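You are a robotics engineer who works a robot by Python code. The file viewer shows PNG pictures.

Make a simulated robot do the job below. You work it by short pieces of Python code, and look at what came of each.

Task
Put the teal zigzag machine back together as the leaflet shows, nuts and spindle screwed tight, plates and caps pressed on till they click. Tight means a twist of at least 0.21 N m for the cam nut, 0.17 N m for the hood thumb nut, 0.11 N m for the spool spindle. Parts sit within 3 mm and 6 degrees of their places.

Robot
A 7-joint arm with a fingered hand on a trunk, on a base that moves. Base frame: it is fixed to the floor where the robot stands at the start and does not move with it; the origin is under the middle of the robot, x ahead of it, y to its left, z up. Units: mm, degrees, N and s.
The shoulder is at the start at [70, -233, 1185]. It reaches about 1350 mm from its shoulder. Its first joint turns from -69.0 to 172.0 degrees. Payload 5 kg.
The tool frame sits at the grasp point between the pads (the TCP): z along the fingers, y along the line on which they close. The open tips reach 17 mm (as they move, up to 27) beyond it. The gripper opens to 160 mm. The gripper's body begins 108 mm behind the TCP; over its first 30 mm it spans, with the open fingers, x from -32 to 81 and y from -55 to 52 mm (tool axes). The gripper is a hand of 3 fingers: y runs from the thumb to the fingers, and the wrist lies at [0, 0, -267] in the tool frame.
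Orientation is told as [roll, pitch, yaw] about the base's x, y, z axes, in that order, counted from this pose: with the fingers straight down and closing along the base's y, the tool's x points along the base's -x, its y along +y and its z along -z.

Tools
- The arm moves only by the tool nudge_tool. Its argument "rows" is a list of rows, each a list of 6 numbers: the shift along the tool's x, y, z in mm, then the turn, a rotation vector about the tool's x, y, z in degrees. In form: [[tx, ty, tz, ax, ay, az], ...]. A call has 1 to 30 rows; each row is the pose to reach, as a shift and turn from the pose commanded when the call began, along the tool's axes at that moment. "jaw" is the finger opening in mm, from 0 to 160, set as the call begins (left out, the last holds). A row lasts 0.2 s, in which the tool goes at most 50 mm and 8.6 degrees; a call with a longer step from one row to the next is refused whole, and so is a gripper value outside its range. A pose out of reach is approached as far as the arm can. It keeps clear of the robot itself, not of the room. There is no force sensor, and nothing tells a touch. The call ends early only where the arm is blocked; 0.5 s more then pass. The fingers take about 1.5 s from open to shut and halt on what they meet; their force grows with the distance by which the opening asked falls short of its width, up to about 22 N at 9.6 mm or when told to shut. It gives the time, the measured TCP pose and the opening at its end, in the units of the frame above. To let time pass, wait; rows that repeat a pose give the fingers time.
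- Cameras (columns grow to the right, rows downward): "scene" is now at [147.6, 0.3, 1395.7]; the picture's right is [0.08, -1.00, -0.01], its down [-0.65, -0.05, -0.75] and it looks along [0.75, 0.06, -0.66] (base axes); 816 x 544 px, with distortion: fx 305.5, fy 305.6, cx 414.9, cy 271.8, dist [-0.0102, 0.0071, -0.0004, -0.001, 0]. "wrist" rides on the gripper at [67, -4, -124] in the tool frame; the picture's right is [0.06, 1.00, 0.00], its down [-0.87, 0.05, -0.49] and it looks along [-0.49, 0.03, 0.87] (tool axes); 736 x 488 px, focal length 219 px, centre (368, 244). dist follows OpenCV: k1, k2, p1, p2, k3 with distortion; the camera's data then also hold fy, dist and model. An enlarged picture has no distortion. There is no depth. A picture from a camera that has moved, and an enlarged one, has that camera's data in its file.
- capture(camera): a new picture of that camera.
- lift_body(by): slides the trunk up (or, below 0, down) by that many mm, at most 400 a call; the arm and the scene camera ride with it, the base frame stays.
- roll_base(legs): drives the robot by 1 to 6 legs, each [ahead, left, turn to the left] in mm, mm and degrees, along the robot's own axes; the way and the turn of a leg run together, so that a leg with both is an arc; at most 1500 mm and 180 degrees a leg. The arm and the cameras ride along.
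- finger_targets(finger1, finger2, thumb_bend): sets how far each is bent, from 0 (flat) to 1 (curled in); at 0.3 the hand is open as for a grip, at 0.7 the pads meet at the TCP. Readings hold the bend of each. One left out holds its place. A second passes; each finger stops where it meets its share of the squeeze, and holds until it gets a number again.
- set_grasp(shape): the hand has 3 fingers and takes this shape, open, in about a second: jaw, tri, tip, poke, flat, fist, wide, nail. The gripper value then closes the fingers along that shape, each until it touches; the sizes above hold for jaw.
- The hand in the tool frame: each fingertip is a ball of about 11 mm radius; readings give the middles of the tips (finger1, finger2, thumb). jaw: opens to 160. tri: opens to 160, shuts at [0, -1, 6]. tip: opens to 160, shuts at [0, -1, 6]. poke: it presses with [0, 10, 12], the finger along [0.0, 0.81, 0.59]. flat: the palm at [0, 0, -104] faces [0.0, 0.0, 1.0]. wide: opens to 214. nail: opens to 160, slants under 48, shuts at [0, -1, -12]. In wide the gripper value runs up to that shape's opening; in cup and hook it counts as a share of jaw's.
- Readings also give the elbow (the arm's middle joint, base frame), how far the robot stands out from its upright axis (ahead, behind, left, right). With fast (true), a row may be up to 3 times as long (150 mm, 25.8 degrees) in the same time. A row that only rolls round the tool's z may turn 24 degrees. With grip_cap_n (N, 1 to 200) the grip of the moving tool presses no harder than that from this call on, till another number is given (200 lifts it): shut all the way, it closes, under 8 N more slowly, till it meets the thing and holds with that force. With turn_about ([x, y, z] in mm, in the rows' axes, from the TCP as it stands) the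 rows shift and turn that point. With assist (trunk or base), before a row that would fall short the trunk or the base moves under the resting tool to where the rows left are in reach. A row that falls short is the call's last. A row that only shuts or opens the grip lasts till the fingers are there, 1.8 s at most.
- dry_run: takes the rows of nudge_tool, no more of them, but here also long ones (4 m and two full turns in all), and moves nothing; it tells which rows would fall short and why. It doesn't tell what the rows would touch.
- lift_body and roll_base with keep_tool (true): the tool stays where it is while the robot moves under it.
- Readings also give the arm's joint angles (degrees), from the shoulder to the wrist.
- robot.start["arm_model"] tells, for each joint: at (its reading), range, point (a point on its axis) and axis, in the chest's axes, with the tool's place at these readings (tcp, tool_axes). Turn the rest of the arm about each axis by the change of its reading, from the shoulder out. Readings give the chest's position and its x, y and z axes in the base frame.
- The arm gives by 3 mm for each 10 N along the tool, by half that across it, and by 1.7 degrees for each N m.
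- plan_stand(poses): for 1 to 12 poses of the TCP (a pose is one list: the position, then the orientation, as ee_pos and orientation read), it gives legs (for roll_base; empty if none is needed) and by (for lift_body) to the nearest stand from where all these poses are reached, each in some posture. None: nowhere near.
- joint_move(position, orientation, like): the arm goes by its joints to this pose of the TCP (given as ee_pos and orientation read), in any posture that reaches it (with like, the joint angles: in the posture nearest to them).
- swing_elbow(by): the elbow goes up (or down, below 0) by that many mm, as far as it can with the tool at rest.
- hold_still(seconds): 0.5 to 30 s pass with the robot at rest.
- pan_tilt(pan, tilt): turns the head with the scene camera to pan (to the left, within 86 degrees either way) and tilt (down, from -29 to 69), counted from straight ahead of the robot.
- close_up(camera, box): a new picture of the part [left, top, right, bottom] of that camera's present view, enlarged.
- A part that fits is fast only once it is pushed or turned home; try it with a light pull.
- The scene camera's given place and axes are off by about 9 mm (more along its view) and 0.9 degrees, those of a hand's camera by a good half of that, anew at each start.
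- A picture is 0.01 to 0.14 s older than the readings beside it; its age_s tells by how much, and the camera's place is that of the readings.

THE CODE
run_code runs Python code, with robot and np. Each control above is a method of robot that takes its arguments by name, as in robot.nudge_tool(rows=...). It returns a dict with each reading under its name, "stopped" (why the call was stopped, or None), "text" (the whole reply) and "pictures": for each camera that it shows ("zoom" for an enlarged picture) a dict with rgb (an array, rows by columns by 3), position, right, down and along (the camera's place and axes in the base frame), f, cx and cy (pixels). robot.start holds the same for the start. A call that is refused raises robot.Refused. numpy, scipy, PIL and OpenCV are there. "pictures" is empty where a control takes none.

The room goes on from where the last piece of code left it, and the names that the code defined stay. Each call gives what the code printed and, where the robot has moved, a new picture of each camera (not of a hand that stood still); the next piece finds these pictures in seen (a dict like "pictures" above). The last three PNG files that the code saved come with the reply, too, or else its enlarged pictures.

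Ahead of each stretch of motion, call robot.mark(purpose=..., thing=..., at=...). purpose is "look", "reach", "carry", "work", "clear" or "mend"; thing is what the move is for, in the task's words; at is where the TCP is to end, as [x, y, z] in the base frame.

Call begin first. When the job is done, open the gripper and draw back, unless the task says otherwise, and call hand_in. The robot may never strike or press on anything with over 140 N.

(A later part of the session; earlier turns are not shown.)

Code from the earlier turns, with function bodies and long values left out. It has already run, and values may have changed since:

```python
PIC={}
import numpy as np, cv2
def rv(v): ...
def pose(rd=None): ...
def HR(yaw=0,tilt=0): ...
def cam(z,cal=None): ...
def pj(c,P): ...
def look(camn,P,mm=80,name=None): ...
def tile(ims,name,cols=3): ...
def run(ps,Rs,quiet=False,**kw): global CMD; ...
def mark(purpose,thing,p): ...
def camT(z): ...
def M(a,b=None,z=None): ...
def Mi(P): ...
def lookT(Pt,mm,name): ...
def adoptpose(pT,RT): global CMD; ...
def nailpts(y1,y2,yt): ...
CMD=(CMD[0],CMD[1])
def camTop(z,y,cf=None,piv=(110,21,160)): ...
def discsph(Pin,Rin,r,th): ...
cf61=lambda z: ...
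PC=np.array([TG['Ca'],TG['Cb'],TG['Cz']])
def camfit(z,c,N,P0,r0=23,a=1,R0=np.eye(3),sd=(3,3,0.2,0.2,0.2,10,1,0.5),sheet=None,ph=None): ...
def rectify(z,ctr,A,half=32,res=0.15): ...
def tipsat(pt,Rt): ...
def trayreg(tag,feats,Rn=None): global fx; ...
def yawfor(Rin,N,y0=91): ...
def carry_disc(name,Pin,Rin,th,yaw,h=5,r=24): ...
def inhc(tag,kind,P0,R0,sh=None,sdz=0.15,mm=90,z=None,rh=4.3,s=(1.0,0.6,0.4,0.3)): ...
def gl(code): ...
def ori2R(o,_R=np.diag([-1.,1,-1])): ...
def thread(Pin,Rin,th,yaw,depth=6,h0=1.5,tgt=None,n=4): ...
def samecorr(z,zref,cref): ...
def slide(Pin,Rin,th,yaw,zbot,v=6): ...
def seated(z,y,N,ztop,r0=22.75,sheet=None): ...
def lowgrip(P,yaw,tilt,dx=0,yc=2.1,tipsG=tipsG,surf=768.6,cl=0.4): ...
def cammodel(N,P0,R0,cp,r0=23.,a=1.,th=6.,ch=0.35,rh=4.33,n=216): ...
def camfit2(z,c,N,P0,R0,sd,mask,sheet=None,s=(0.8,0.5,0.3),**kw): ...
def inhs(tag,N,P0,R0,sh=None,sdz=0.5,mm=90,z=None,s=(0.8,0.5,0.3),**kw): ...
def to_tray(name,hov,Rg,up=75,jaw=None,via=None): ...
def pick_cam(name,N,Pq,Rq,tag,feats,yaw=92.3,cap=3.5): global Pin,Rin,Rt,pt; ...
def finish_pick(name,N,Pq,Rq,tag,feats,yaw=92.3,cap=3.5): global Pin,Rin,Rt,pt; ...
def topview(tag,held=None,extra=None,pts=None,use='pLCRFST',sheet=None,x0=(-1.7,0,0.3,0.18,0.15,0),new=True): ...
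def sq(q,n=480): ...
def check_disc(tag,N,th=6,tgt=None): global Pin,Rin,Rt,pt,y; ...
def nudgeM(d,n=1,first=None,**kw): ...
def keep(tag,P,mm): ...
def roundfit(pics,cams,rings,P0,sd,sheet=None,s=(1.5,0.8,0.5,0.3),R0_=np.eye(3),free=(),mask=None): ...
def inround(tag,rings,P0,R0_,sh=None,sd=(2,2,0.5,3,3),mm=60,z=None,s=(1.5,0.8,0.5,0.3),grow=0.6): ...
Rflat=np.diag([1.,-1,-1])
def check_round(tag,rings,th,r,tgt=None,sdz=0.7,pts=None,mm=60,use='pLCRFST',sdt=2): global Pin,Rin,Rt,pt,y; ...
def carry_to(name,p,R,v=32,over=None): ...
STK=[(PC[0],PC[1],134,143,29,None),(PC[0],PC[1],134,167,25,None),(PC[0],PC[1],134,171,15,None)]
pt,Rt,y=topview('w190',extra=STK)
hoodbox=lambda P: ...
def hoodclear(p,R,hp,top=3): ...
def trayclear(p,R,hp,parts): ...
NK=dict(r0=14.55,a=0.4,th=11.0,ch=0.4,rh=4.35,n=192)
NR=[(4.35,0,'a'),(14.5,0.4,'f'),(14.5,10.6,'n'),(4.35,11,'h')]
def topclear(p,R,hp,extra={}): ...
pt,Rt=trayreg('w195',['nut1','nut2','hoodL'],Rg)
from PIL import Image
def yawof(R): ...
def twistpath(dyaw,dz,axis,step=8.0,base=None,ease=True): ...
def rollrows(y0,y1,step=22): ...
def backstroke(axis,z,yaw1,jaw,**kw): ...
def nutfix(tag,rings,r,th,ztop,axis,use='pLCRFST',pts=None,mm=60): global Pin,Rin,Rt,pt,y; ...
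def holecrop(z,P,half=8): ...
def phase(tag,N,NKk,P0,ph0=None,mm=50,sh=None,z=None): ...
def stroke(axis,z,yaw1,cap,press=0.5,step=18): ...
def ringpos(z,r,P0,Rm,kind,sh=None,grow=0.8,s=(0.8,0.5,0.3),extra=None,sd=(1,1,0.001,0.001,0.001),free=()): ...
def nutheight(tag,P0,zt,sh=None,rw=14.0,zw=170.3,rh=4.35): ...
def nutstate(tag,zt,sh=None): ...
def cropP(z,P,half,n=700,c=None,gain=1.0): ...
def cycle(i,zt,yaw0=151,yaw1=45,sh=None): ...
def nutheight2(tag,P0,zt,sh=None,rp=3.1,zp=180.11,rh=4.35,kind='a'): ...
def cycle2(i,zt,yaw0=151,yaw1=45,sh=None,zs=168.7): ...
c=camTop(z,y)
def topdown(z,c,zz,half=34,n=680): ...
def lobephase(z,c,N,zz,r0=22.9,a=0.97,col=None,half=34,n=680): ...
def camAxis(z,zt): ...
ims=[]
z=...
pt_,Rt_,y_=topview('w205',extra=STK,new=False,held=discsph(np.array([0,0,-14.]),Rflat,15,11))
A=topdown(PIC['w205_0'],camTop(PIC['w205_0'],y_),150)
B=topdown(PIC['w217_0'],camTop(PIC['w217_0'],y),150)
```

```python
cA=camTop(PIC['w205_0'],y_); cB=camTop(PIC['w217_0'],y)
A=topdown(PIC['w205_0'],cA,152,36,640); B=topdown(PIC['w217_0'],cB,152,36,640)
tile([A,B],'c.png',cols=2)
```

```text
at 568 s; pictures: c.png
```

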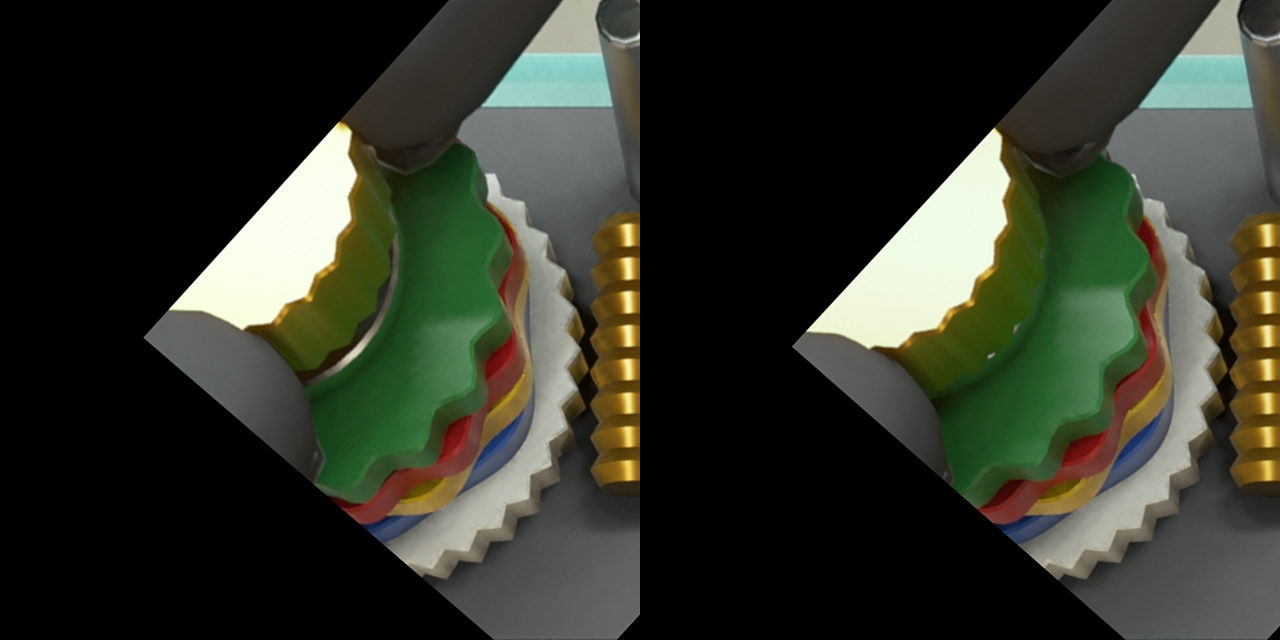

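```python
hp=nailpts(33,33,34); P=np.asarray(hp[0]); lab=np.asarray(hp[1])
for l in ('f1tip','thtip','f1d','thd'): print(l,P[lab==l].round(1).tolist())
print(set(lab.tolist()))
for z_,yaws in ((169,(45,55,70,90)),(163,(80,90,100,110))):
    for yaw in yaws: print(z_,yaw,topclear(M(np.array([PC[0],PC[1],z_])),HR(yaw,0),hp))
# where the nails are: zoom on the thumb's nail and a finger's nail in the open-hand view
z=PIC['w216a']; tile([z['rgb']],'a.png',cols=1); print(z['rd']['fingertips'])
```

```text
f1tip [[15.0, 33.0, -12.0, 11.0]]
thtip [[0.0, -34.0, -14.0, 12.0]]
f1d [[15.0, 38.0, -13.4, 11.0], [15.0, 42.0, -14.5, 11.3], [15.0, 46.0, -15.6, 11.6], [15.0, 50.0, -16.8, 11.9], [15.0, 54.0, -17.9, 12.2], [15.0, 58.0, -19.0, 12.5]]
thd [[0.0, -38.8, -15.6, 12.0], [0.0, -42.6, -16.9, 12.3], [0.0, -46.5, -18.2, 12.6], [0.0, -50.3, -19.4, 12.9], [0.0, -54.2, -20.7, 13.2], [0.0, -58.0, -22.0, 13.5]]
{'f2d', 'wrist', 'f1d', 'f1tip', 'f1p', 'f2m', 'f2p', 'thm', 'thp', 'palm', 'f1m', 'cam', 'thd', 'f2tip', 'thtip'}
169 45 [('L', 7.1, 'f2d'), ('R', 32.0, 'thm'), ('F', 5.4, 'thtip')]
169 55 [('L', 13.1, 'f2tip'), ('R', 41.1, 'thd'), ('F', 8.2, 'thtip')]
169 70 [('L', 22.4, 'f2tip'), ('R', 50.8, 'thtip'), ('F', 14.7, 'thtip')]
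169 90 [('L', 34.9, 'f2tip'), ('R', 50.6, 'f1tip'), ('F', 25.0, 'thtip')]
163 80 [('L', 28.7, 'f2tip'), ('R', 56.6, 'thtip'), ('F', 17.4, 'thtip')]
163 90 [('L', 34.9, 'f2tip'), ('R', 50.6, 'f1tip'), ('F', 23.0, 'thtip')]
163 100 [('L', 40.8, 'f2tip'), ('R', 44.3, 'f1tip'), ('F', 28.4, 'thtip')]
163 110 [('L', 36.9, 'thtip'), ('R', 38.0, 'f1tip'), ('F', 33.7, 'thtip')]
[[15.2, 26.9, -12.0], [-15.5, 27.9, -12.6], [-0.6, -28.5, -13.3]]
at 568 s; pictures: a.png
```

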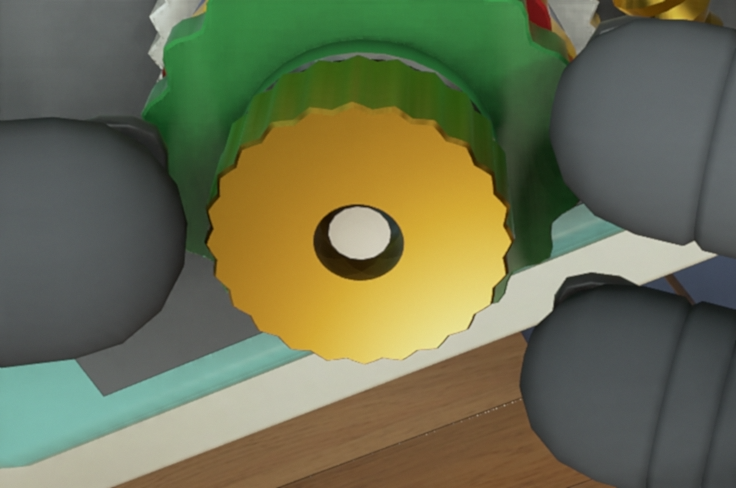

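```python
mark('mend','green cam',M(np.array([PC[0],PC[1],163.5])))
p0,R0_=CMD; P=M(np.array([PC[0],PC[1],170.3]))
run([p0+[0,0,0.8],P,P,P,P],[R0_,HR(49,0),HR(65,0),HR(81,0),HR(90,0)],jaw=46)
top,bot,n=nutfix('w218',NR[:3],15,11,181.4,PC)
print(Mi(pt),[Mi(q) for q in tipsat(pt,Rt)],yawof(Rt))
z=PIC['w218_2']; print(lobephase(z,camTop(z,y),18,166.4))
tile([topdown(z,camTop(z,y),166.4)],'c.png',cols=1)
```

```text
t 570.5 stop None T [ 72.33 481.14 992.1 ] ori [-0.1, -0.2, 122.0] w 46.7 tips [[14.7, 33.4, -10.9], [-14.4, 32.9, -10.8], [-0.5, -35.0, -13.1]] q [116.2, 24.6, -115.7, 116.0, -67.0, 14.8, 8.8] elb [ 472.15  434.64 1504.9 ]
  err [-1.8  -2.49  0.44] [0.1 0.2 0.4]
in hand [  0.73  -1.42 -12.48] tilt [-0.08 -0.19]
reg [-1.06 -0.34  0.61  0.2   0.25 -0.18] tool [101.07  19.67 169.23]
part bottom - target [  0.14  -0.04 -10.69]  top-target [0.12 0.01 0.31] tilt(a,b) [-0.12  0.27]
[101.07  19.67 169.23] [array([115.36, -13.89, 180.19]), array([ 86.26, -13.04, 180.07]), array([100.99,  54.69, 182.28])] 90.29367312247246
(np.float64(2.9), np.float64(0.57), np.float64(0.52), 96, np.float64(0.8))
at 570 s; pictures: scene, wrist, a.png, c.png
```

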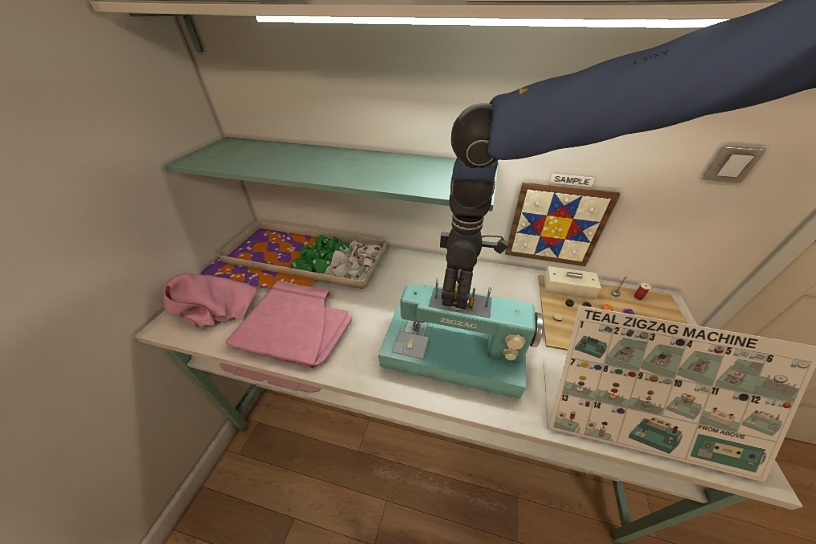

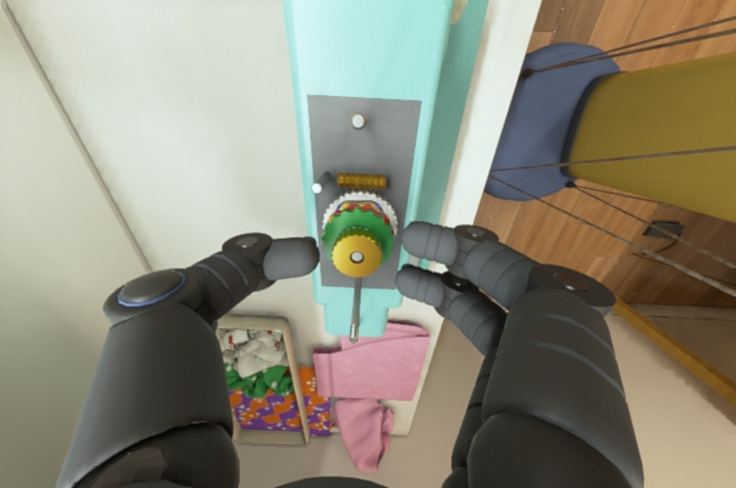

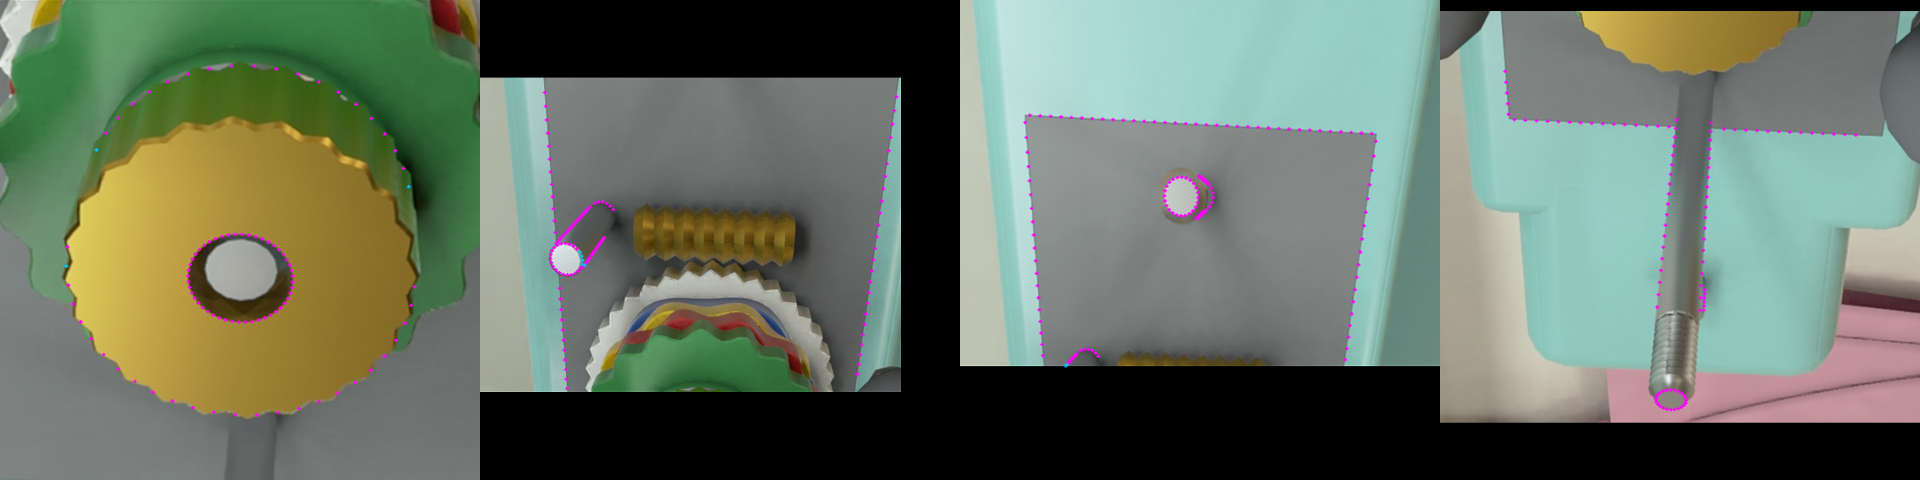

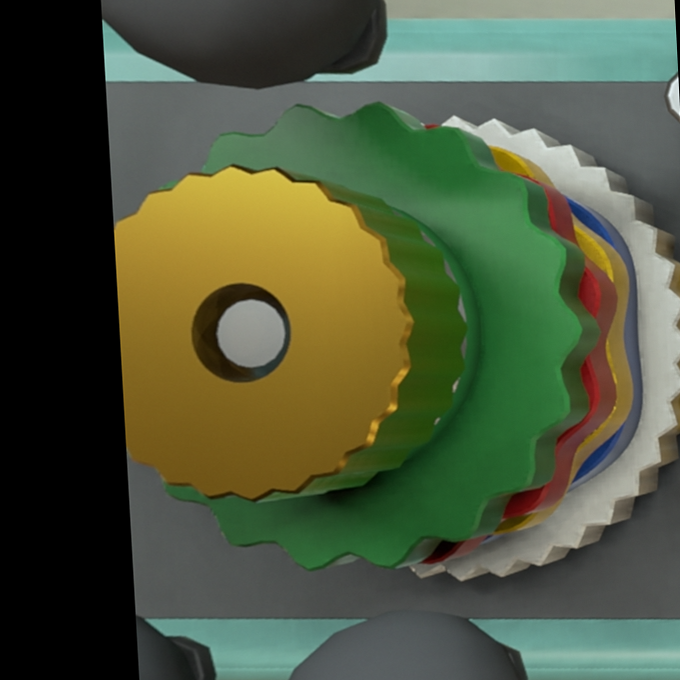

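```python
adoptpose(pt,CMD[1])
P=M(np.array([PC[0]-0.1,PC[1]-0.2,163.6])); R_=CMD[1]
run([P+[0,0,3],P],[R_,R_])
run([P],[R_],jaw=0,grip_cap_n=2)
pt,Rt,y=topview('w219',extra=STK,held=discsph(np.array([0,0,-17.8]),Rflat,15,11))
print([Mi(q) for q in tipsat(pt,Rt)],yawof(Rt))
z=PIC['w219_2']; print(lobephase(z,camTop(z,y),18,166.4))
tile([topdown(z,camTop(z,y),166.4)],'c.png',cols=1)
```

```text
t 571.4 stop None T [ 74.25 482.54 985.9 ] ori [-0.2, -0.3, 121.7] w 46.7 tips [[14.7, 33.4, -10.9], [-14.4, 32.9, -10.8], [-0.5, -35.0, -13.1]] q [115.8, 24.6, -115.9, 116.0, -66.9, 14.3, 8.9] elb [ 474.33  432.84 1500.  ]
  err [ 0.22 -0.88  0.94] [0.2 0.3 0.1]
t 572.1 stop None T [ 74.53 482.61 986.3 ] ori [-0.3, -0.3, 121.7] w 34.2 tips [[15.5, 28.2, -10.8], [-14.8, 28.4, -10.5], [0.2, -31.0, -12.1]] q [115.8, 24.6, -115.9, 115.9, -66.9, 14.3, 8.8] elb [ 474.33  432.84 1500.  ]
  err [ 0.49 -0.82  1.34] [0.3 0.3 0.1]
reg [-2.56 -0.26 -0.16  0.19  0.18  0.04] tool [102.42  21.35 163.55]
[array([117.42,  -7.11, 174.38]), array([ 87.12,  -6.78, 174.07]), array([103.16,  52.35, 175.63])] 89.99048597802823
(np.float64(1.2), np.float64(0.38), np.float64(0.51), 96, np.float64(0.57))
at 572 s; pictures: scene, wrist, c.png
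```

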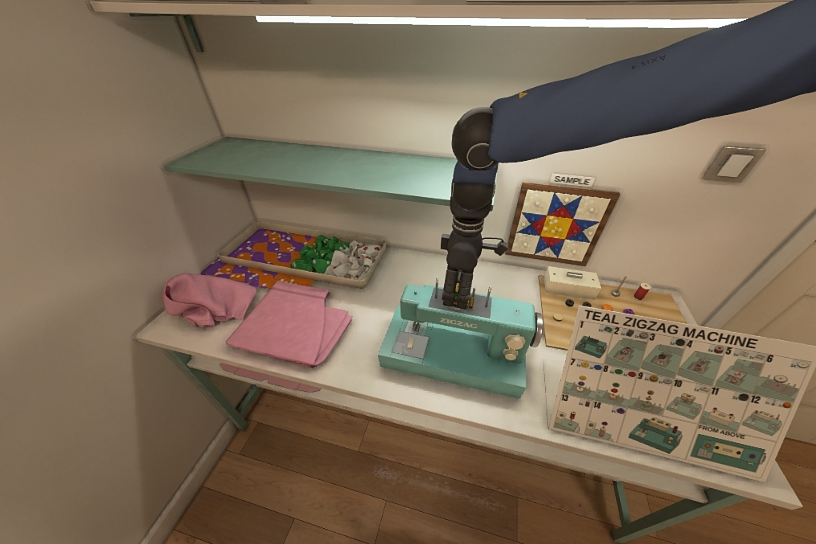

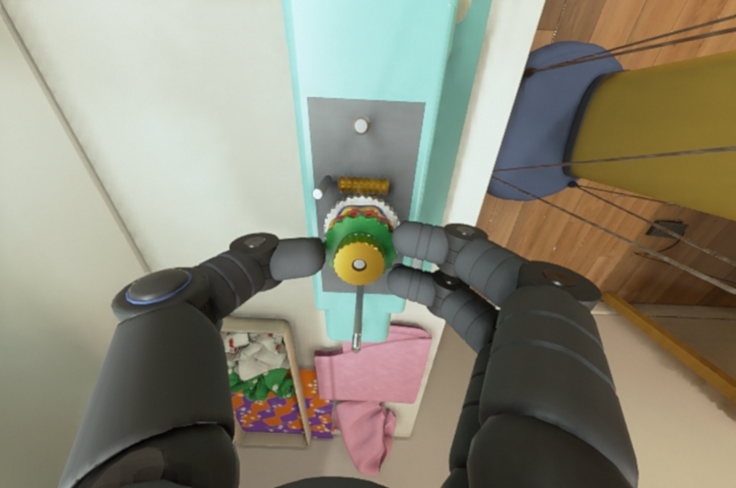

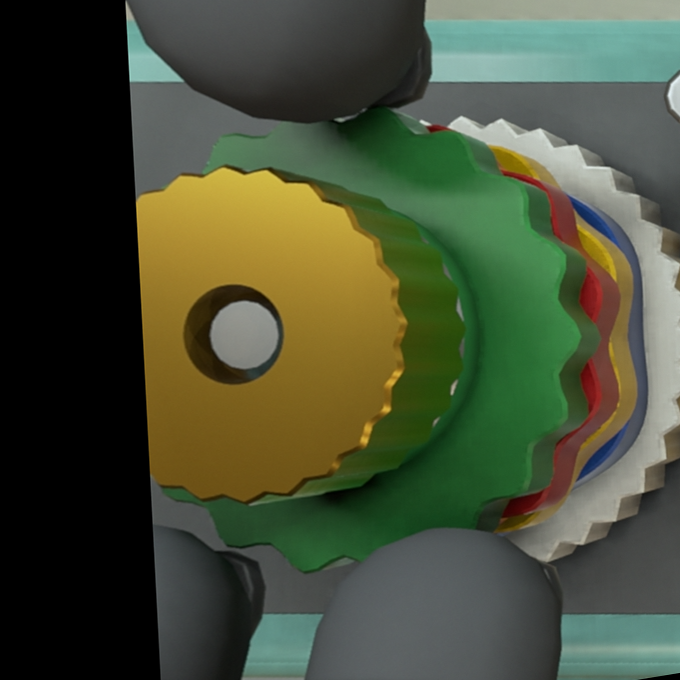

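```python
P,R_=CMD
run([P,P],[R_@rv(np.array([0,0,-5.])),R_@rv(np.array([0,0,-9.5]))])
pt,Rt,y=topview('w220',extra=STK,held=discsph(np.array([0,0,-17.8]),Rflat,15,11))
z=PIC['w220_2']; print(lobephase(z,camTop(z,y),18,166.4))
pt_,Rt_,y_=topview('w190',extra=STK,new=False,held=discsph(np.array([0,0,-14.]),Rflat,15,11))
tile([topdown(z,camTop(z,y),166.4),topdown(PIC['w190_2'],camTop(PIC['w190_2'],y_),166.4)],'c.png',cols=2)
```

```text
t 573.2 stop None T [ 74.67 482.64 985.8 ] ori [-0.4, -0.3, 131.1] w 35.9 tips [[14.7, 28.3, -11.6], [-14.8, 28.0, -11.7], [-0.3, -32.5, -12.9]] q [116.1, 24.7, -116.3, 116.2, -66.3, 14.1, -0.6] elb [ 472.07  434.7  1503.7 ]
  err [ 0.63 -0.78  0.84] [ 0.34  0.36 -0.  ]
reg [-1.04 -0.34  0.81  0.11  0.19  0.01] tool [102.36  21.17 163.96]
(np.float64(-10.0), np.float64(0.54), np.float64(0.55), 96, np.float64(0.18))
reg [-1.78 -0.99  0.76  0.18  0.23 -0.05] tool [101.23  21.68 165.24]
at 573 s; pictures: scene, wrist, c.png
```

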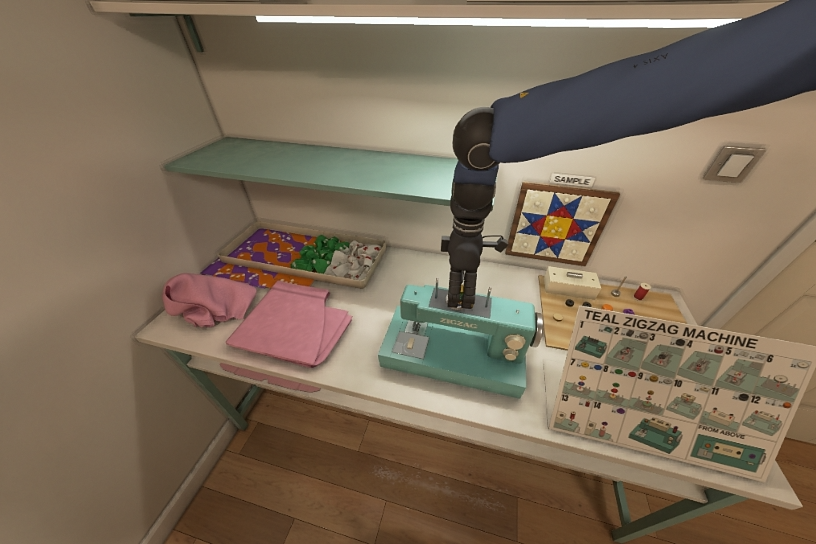

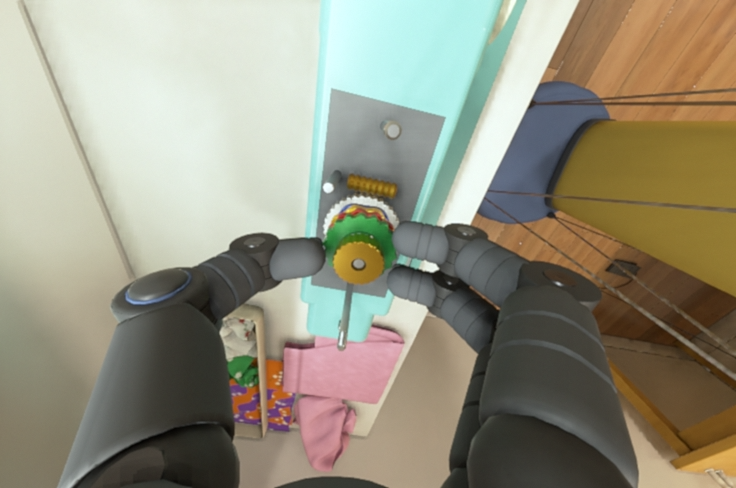

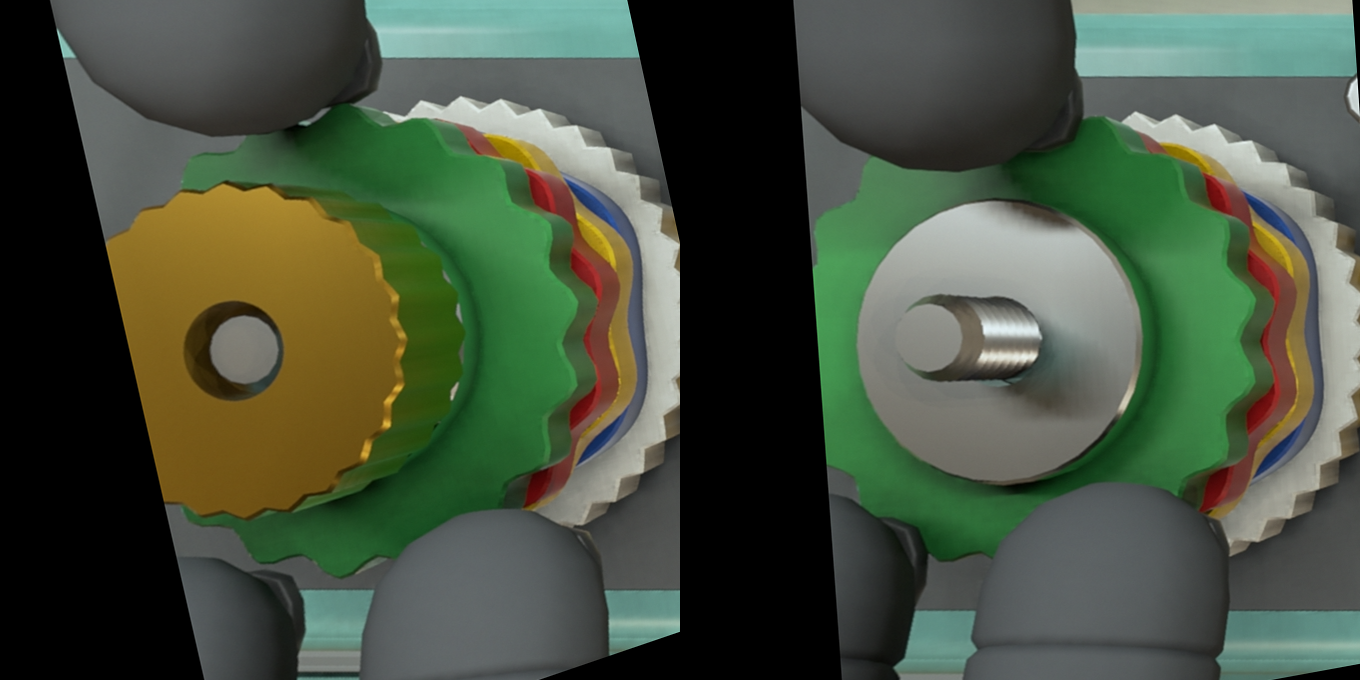

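```python
adoptpose(pt,CMD[1]); p0,R0_=CMD; P=M(np.array([PC[0],PC[1],169.3]))
mark('work','cam nut',P)
run([p0,p0,P,P,P,P],[R0_,R0_,R0_]+[HR(v,0) for v in (112,128,140)],jaw=44)
top,bot,n=nutfix('w221',NR[:3],15,11,181.4,PC)
print(Mi(pt),yawof(Rt)); z=PIC['w221_2']; print(lobephase(z,camTop(z,y),18,166.4))
print(nutheight2('w221g',(0,0,-12.2),181.4))
```

```text
t 575.5 stop None T [ 73.28 482.67 991.1 ] ori [-0.2, -0.2, 171.5] w 42.3 tips [[15.0, 33.3, -12.2], [-15.0, 31.3, -11.5], [-0.1, -33.9, -12.7]] q [118.6, 23.5, -119.4, 116.1, -63.2, 15.8, -40.5] elb [ 463.21  427.35 1526.8 ]
  err [-0.86 -0.95  0.44] [-0.02  0.28 -0.1 ]
in hand [  0.6    0.36 -13.71] tilt [-1.68 -0.54]
reg [-1.9  -1.47  0.85  0.02  0.28  0.04] tool [101.41  21.31 168.55]
part bottom - target [  0.67   0.61 -10.13]  top-target [0.39 0.44 0.86] tilt(a,b) [-1.49 -0.92]
[101.41  21.31 168.55] 139.90151141719036
(np.float64(9.7), np.float64(0.92), np.float64(0.44), 96, np.float64(0.46))
(np.float64(181.4614857446837), array([ -0.42,   0.32, -12.2 ]), array([ -0.38,   0.32, -10.91]), [(np.float64(3.02), 0, 'a')])
at 576 s; pictures: scene, wrist, a.png
```

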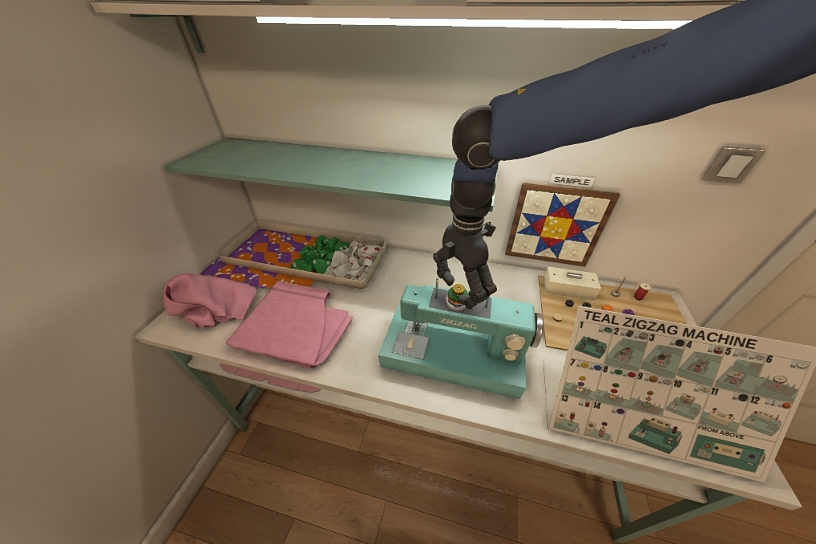

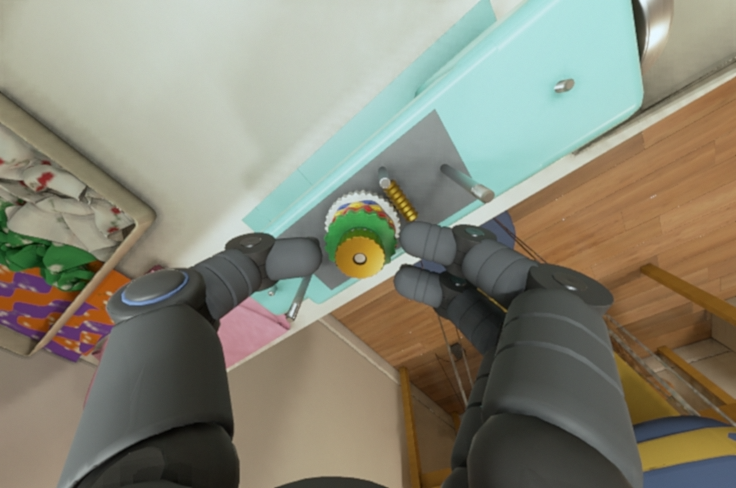

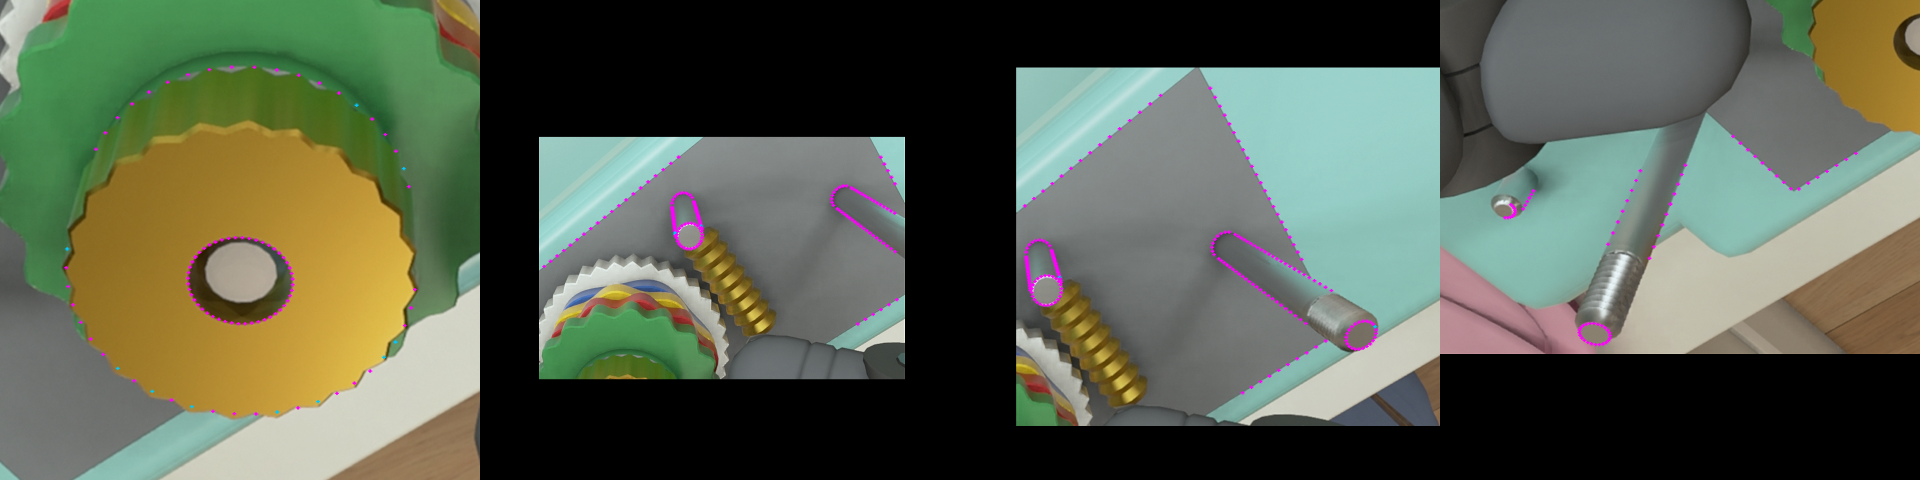

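```python
P,R_=CMD
run([P],[R_],jaw=0,grip_cap_n=200)
def nutread(tag,zt=181.3):
    z=lookT([0,0,-12.5],70,tag); H=nutheight2(tag,(0,0,-12.5),zt)
    zc_=look('wrist',M(np.array([PC[0],PC[1],160])),90,tag+'s'); c=dict(cam(zc_)); c['position']=camAxis(z,H[0])['position']
    print(tag,'height',round(H[0],2),'hole',H[1],'knurl',phase(tag,24,NK,H[1],z=z),'green',lobephase(zc_,c,18,166.4))
    return np.array(holecrop(z,H[1],28))
sh=[nutread('w222')]
def roll(d,step=12.5):
    P,R_=CMD; n=int(np.ceil(abs(d)/step)); return run([P]*n,[R_@rv(np.array([0,0,d*k/n])) for k in range(1,n+1)])
roll(37.5); sh.append(nutread('w223'))
tile(sh,'a.png',cols=2)
```

```text
t 577.0 stop None T [ 72.8  482.85 990.7 ] ori [-0.2, -0.2, 171.4] w 18.9 tips [[15.2, 18.8, -11.8], [-15.0, 18.1, -11.7], [-0.1, -23.0, -13.5]] q [118.5, 23.4, -119.4, 116.0, -63.2, 15.8, -40.3] elb [ 463.21  427.35 1526.8 ]
  err [-1.34 -0.78  0.04] [-0.02  0.28 -0.2 ]
w222 height 181.46 hole [ -0.31   0.67 -12.5 ] knurl [np.float64(0.0), np.float64(0.4), np.float64(14.7)] green (np.float64(-8.3), np.float64(0.92), np.float64(0.26), 77, np.float64(1.12))
t 578.1 stop None T [ 73.11 484.88 990.1 ] ori [-0.4, -0.1, 133.7] w 16.1 tips [[14.6, 16.8, -12.3], [-15.3, 17.4, -11.9], [-0.3, -23.0, -13.2]] q [116.3, 24.5, -116.3, 116.1, -66.4, 14.4, -3.0] elb [ 473.31  433.46 1503.6 ]
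  err [-1.02  1.26 -0.56] [ 0.37  0.18 -0.4 ]
w223 height 180.66 hole [ -0.39  -0.36 -12.5 ] knurl [np.float64(14.4), np.float64(7.1), np.float64(11.0)] green (np.float64(8.1), np.float64(0.48), np.float64(0.44), 81, np.float64(0.16))
at 578 s; pictures: scene, wrist, a.png
```

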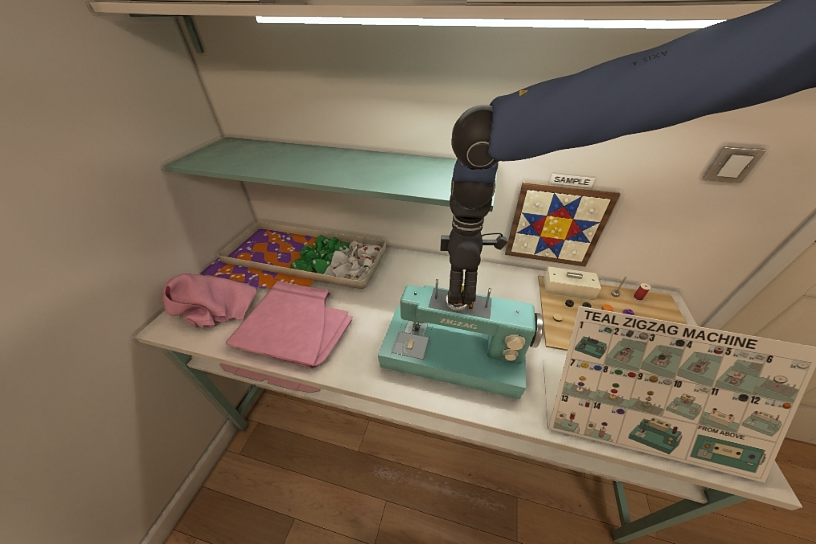

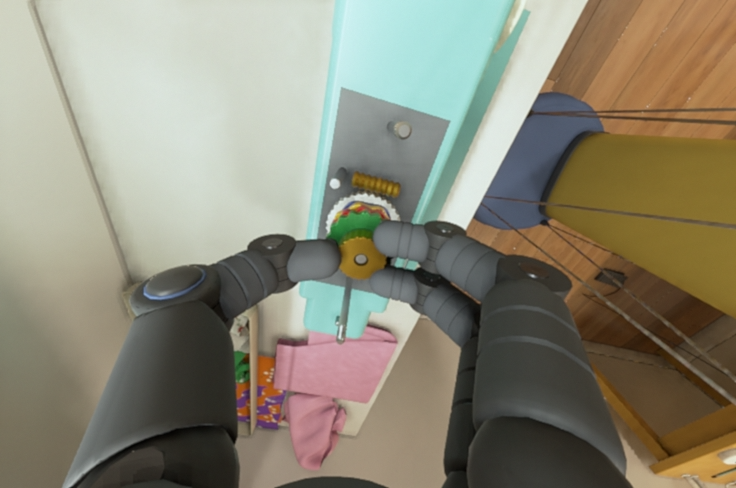

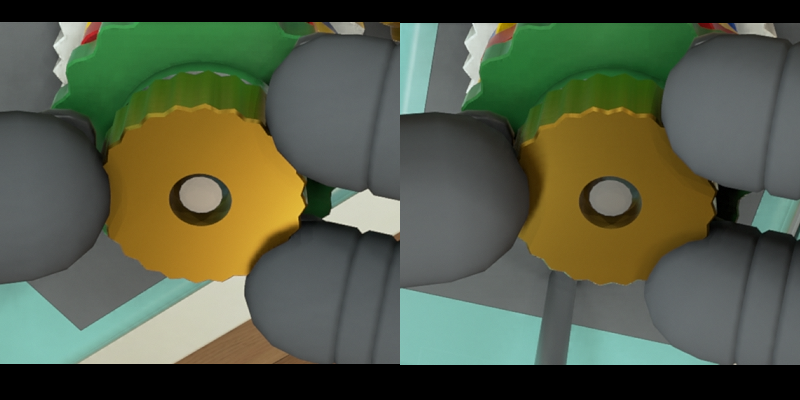

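```python
import cv2
def rect(z,P,half=20,n=600):
    c=camT(z); g=(np.arange(n)-n/2+0.5)*2*half/n; A,B=np.meshgrid(g,g)
    uv=pj(c,np.c_[P[0]-B.ravel(),P[1]+A.ravel(),np.full(A.size,P[2])]).reshape(n,n,2).astype(np.float32)
    return cv2.remap(z['rgb'],uv[...,0],uv[...,1],cv2.INTER_CUBIC)
def polar(z,P,r0,r1,t0=-180,t1=180,dt=0.25,dr=0.05):
    c=camT(z); t=np.radians(np.arange(t0,t1,dt)); r=np.arange(r0,r1,dr); Tt,Rr=np.meshgrid(t,r)
    uv=pj(c,np.c_[P[0]+(Rr*np.cos(Tt)).ravel(),P[1]+(Rr*np.sin(Tt)).ravel(),np.full(Tt.size,P[2])]).reshape(*Tt.shape,2).astype(np.float32)
    return cv2.remap(z['rgb'],uv[...,0],uv[...,1],cv2.INTER_CUBIC)
def holefind(z,P0,r=4.35,rad=2.5,sh=None):
    """coarse search for the hole's rim, then the fine fit"""
    c=camT(z); g=cv2.GaussianBlur(z['rgb'].astype(np.float32),(0,0),1.0); t=np.linspace(0,2*np.pi,60,endpoint=False); U=np.c_[np.cos(t),np.sin(t),0*t]; best=None
    for dx in np.arange(-rad,rad+.01,0.25):
        for dy in np.arange(-rad,rad+.01,0.25):
            P=np.array(P0,float)+[dx,dy,0]; v=[]
            for rr in (r-0.3,r+0.3):
                uv=pj(c,P+U*rr).astype(np.float32); v.append(cv2.remap(g,uv[None,:,0],uv[None,:,1],cv2.INTER_LINEAR)[0])
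            s_=np.sqrt(np.abs(v[1]-v[0]).sum(1)).mean()
            if best is None or s_>best[0]: best=(s_,P)
    return ringpos(z,r,best[1],Rflat,'a',sh,s=(0.3,0.2),sd=(1,1,0.001,0.001,0.001))[0]
def kphase(z,h,N,r,t0=-35,t1=20):
    p=polar(z,h,r-0.7,r+0.1,t0,t1).astype(float); t=np.radians(np.arange(t0,t1,0.25)); v=(p[...,0]).mean(0)
    A=np.c_[np.ones_like(t),t,t*t,np.cos(N*t),np.sin(N*t)]; x=np.linalg.lstsq(A,v,rcond=None)[0]
    return round(np.degrees(np.arctan2(x[4],x[3]))/N%(360/N),1),round(np.hypot(x[3],x[4]),1)
ims=[]
for tag in ('w222','w223'):
    z=PIC[tag]; h=holefind(z,(0,0,-12.8)); print(h,kphase(z,h,24,15.0),nutheight2(tag,h,181.3)[0]); ims.append(rect(z,h))
tile(ims,'a.png',cols=2)
```

```text
[ -0.12   0.68 -12.8 ] (np.float64(0.6), np.float64(23.9)) 181.45866229828044
[ -0.53   1.05 -12.8 ] (np.float64(3.6), np.float64(17.1)) 181.29970042556312
at 578 s; pictures: a.png
```

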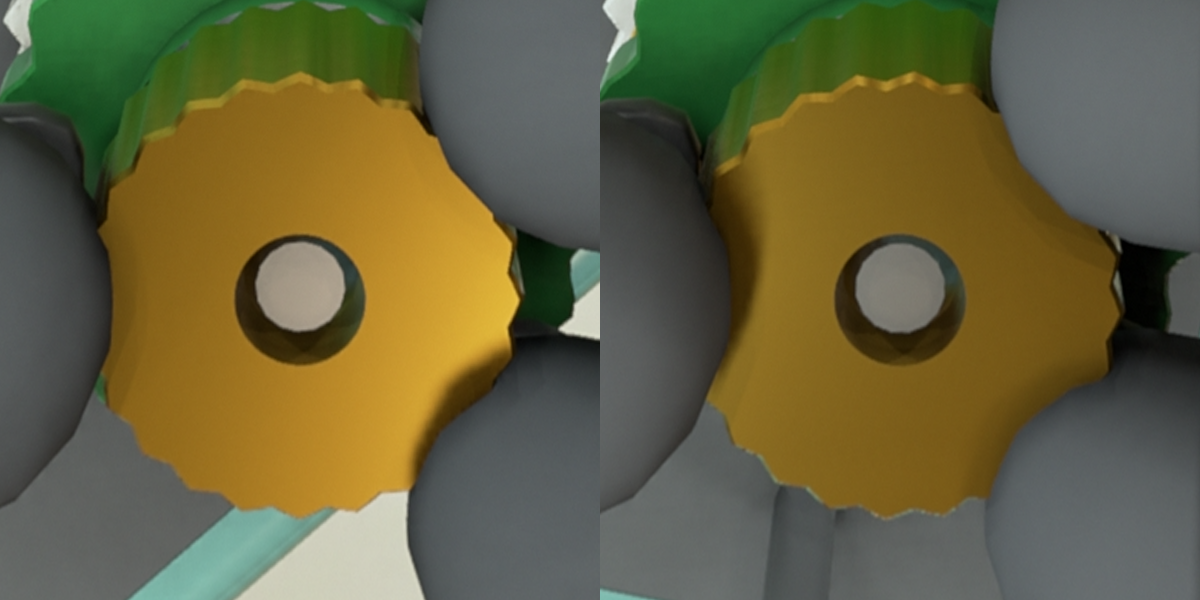

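```python
def nutread(tag,zt=181.3):
    z=lookT([0,0,-12.8],70,tag); h=holefind(z,(0,0,-12.8)); H=nutheight2(tag,h,zt)
    zc_=look('wrist',M(np.array([PC[0],PC[1],160])),90,tag+'s'); c=dict(cam(zc_))
    p_,R_=pose(z['rd']); c['position']=np.array(c['position'])+M(np.array([PC[0],PC[1],H[0]]))-(p_+R_@h)
    print(tag,'height',round(H[0],2),'hole',h,'knurl',kphase(z,h,24,15.0),'green',lobephase(zc_,c,18,166.4))
    return [rect(z,h),topdown(zc_,c,166.4,34,600)]
roll(37.5); sh=nutread('w224')
tile(sh,'a.png',cols=2)
```

```text
t 579.1 stop None T [ 76.37 484.64 990.8 ] ori [-0.7, -0.3, 96.3] w 11.4 tips [[14.3, 13.9, -11.7], [-15.4, 14.2, -12.2], [0.2, -19.8, -14.0]] q [114.7, 25.1, -113.8, 116.0, -69.1, 13.6, 34.1] elb [ 477.36  437.19 1489.3 ]
  err [2.23 1.02 0.14] [ 0.76 -0.03 -0.3 ]
w224 height 181.17 hole [ -0.81   2.16 -12.8 ] knurl (np.float64(11.6), np.float64(28.8)) green (np.float64(-7.2), np.float64(0.54), np.float64(0.12), 23, np.float64(-0.8))
at 579 s; pictures: scene, wrist, a.png
```

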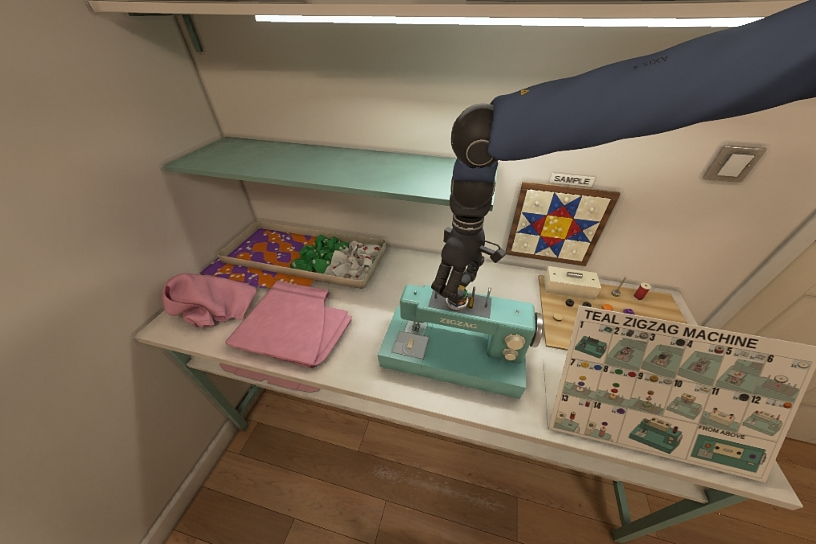

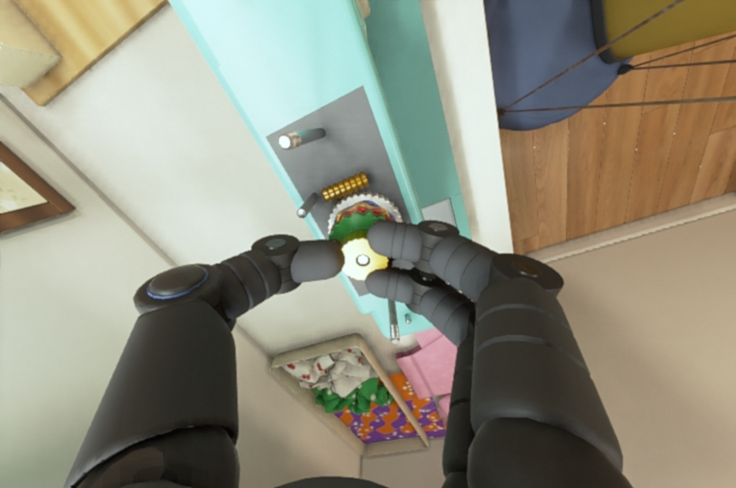

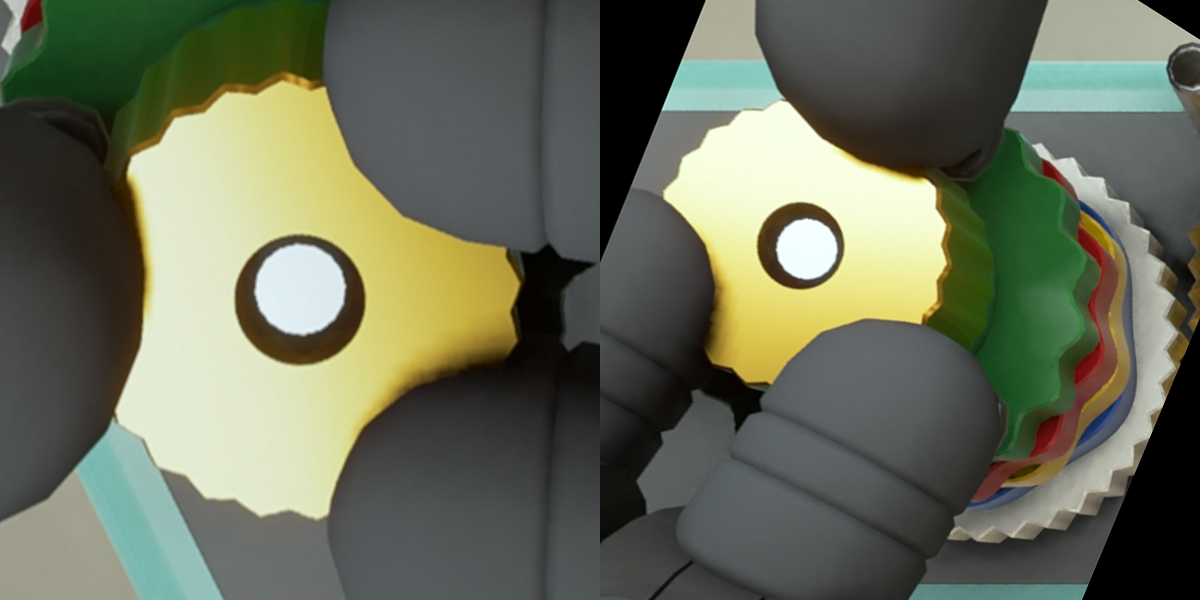

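```python
roll(6); sh2=nutread('w225')
tile(sh+sh2,'a.png',cols=2)
```

```text
t 579.7 stop None T [ 74.27 485.23 990.8 ] ori [-0.4, -0.4, 90.2] w 8.3 tips [[14.4, 13.2, -11.1], [-15.7, 14.1, -11.5], [0.0, -19.7, -12.9]] q [114.3, 25.4, -113.2, 115.9, -69.7, 13.5, 39.9] elb [ 479.9   439.03 1489.2 ]
  err [0.13 1.61 0.14] [ 0.55  0.13 -0.4 ]
w225 height 181.15 hole [  0.07   2.29 -12.8 ] knurl (np.float64(12.1), np.float64(30.0)) green (np.float64(-9.4), np.float64(0.79), np.float64(0.65), 74, np.float64(1.16))
at 580 s; pictures: scene, wrist, a.png
```

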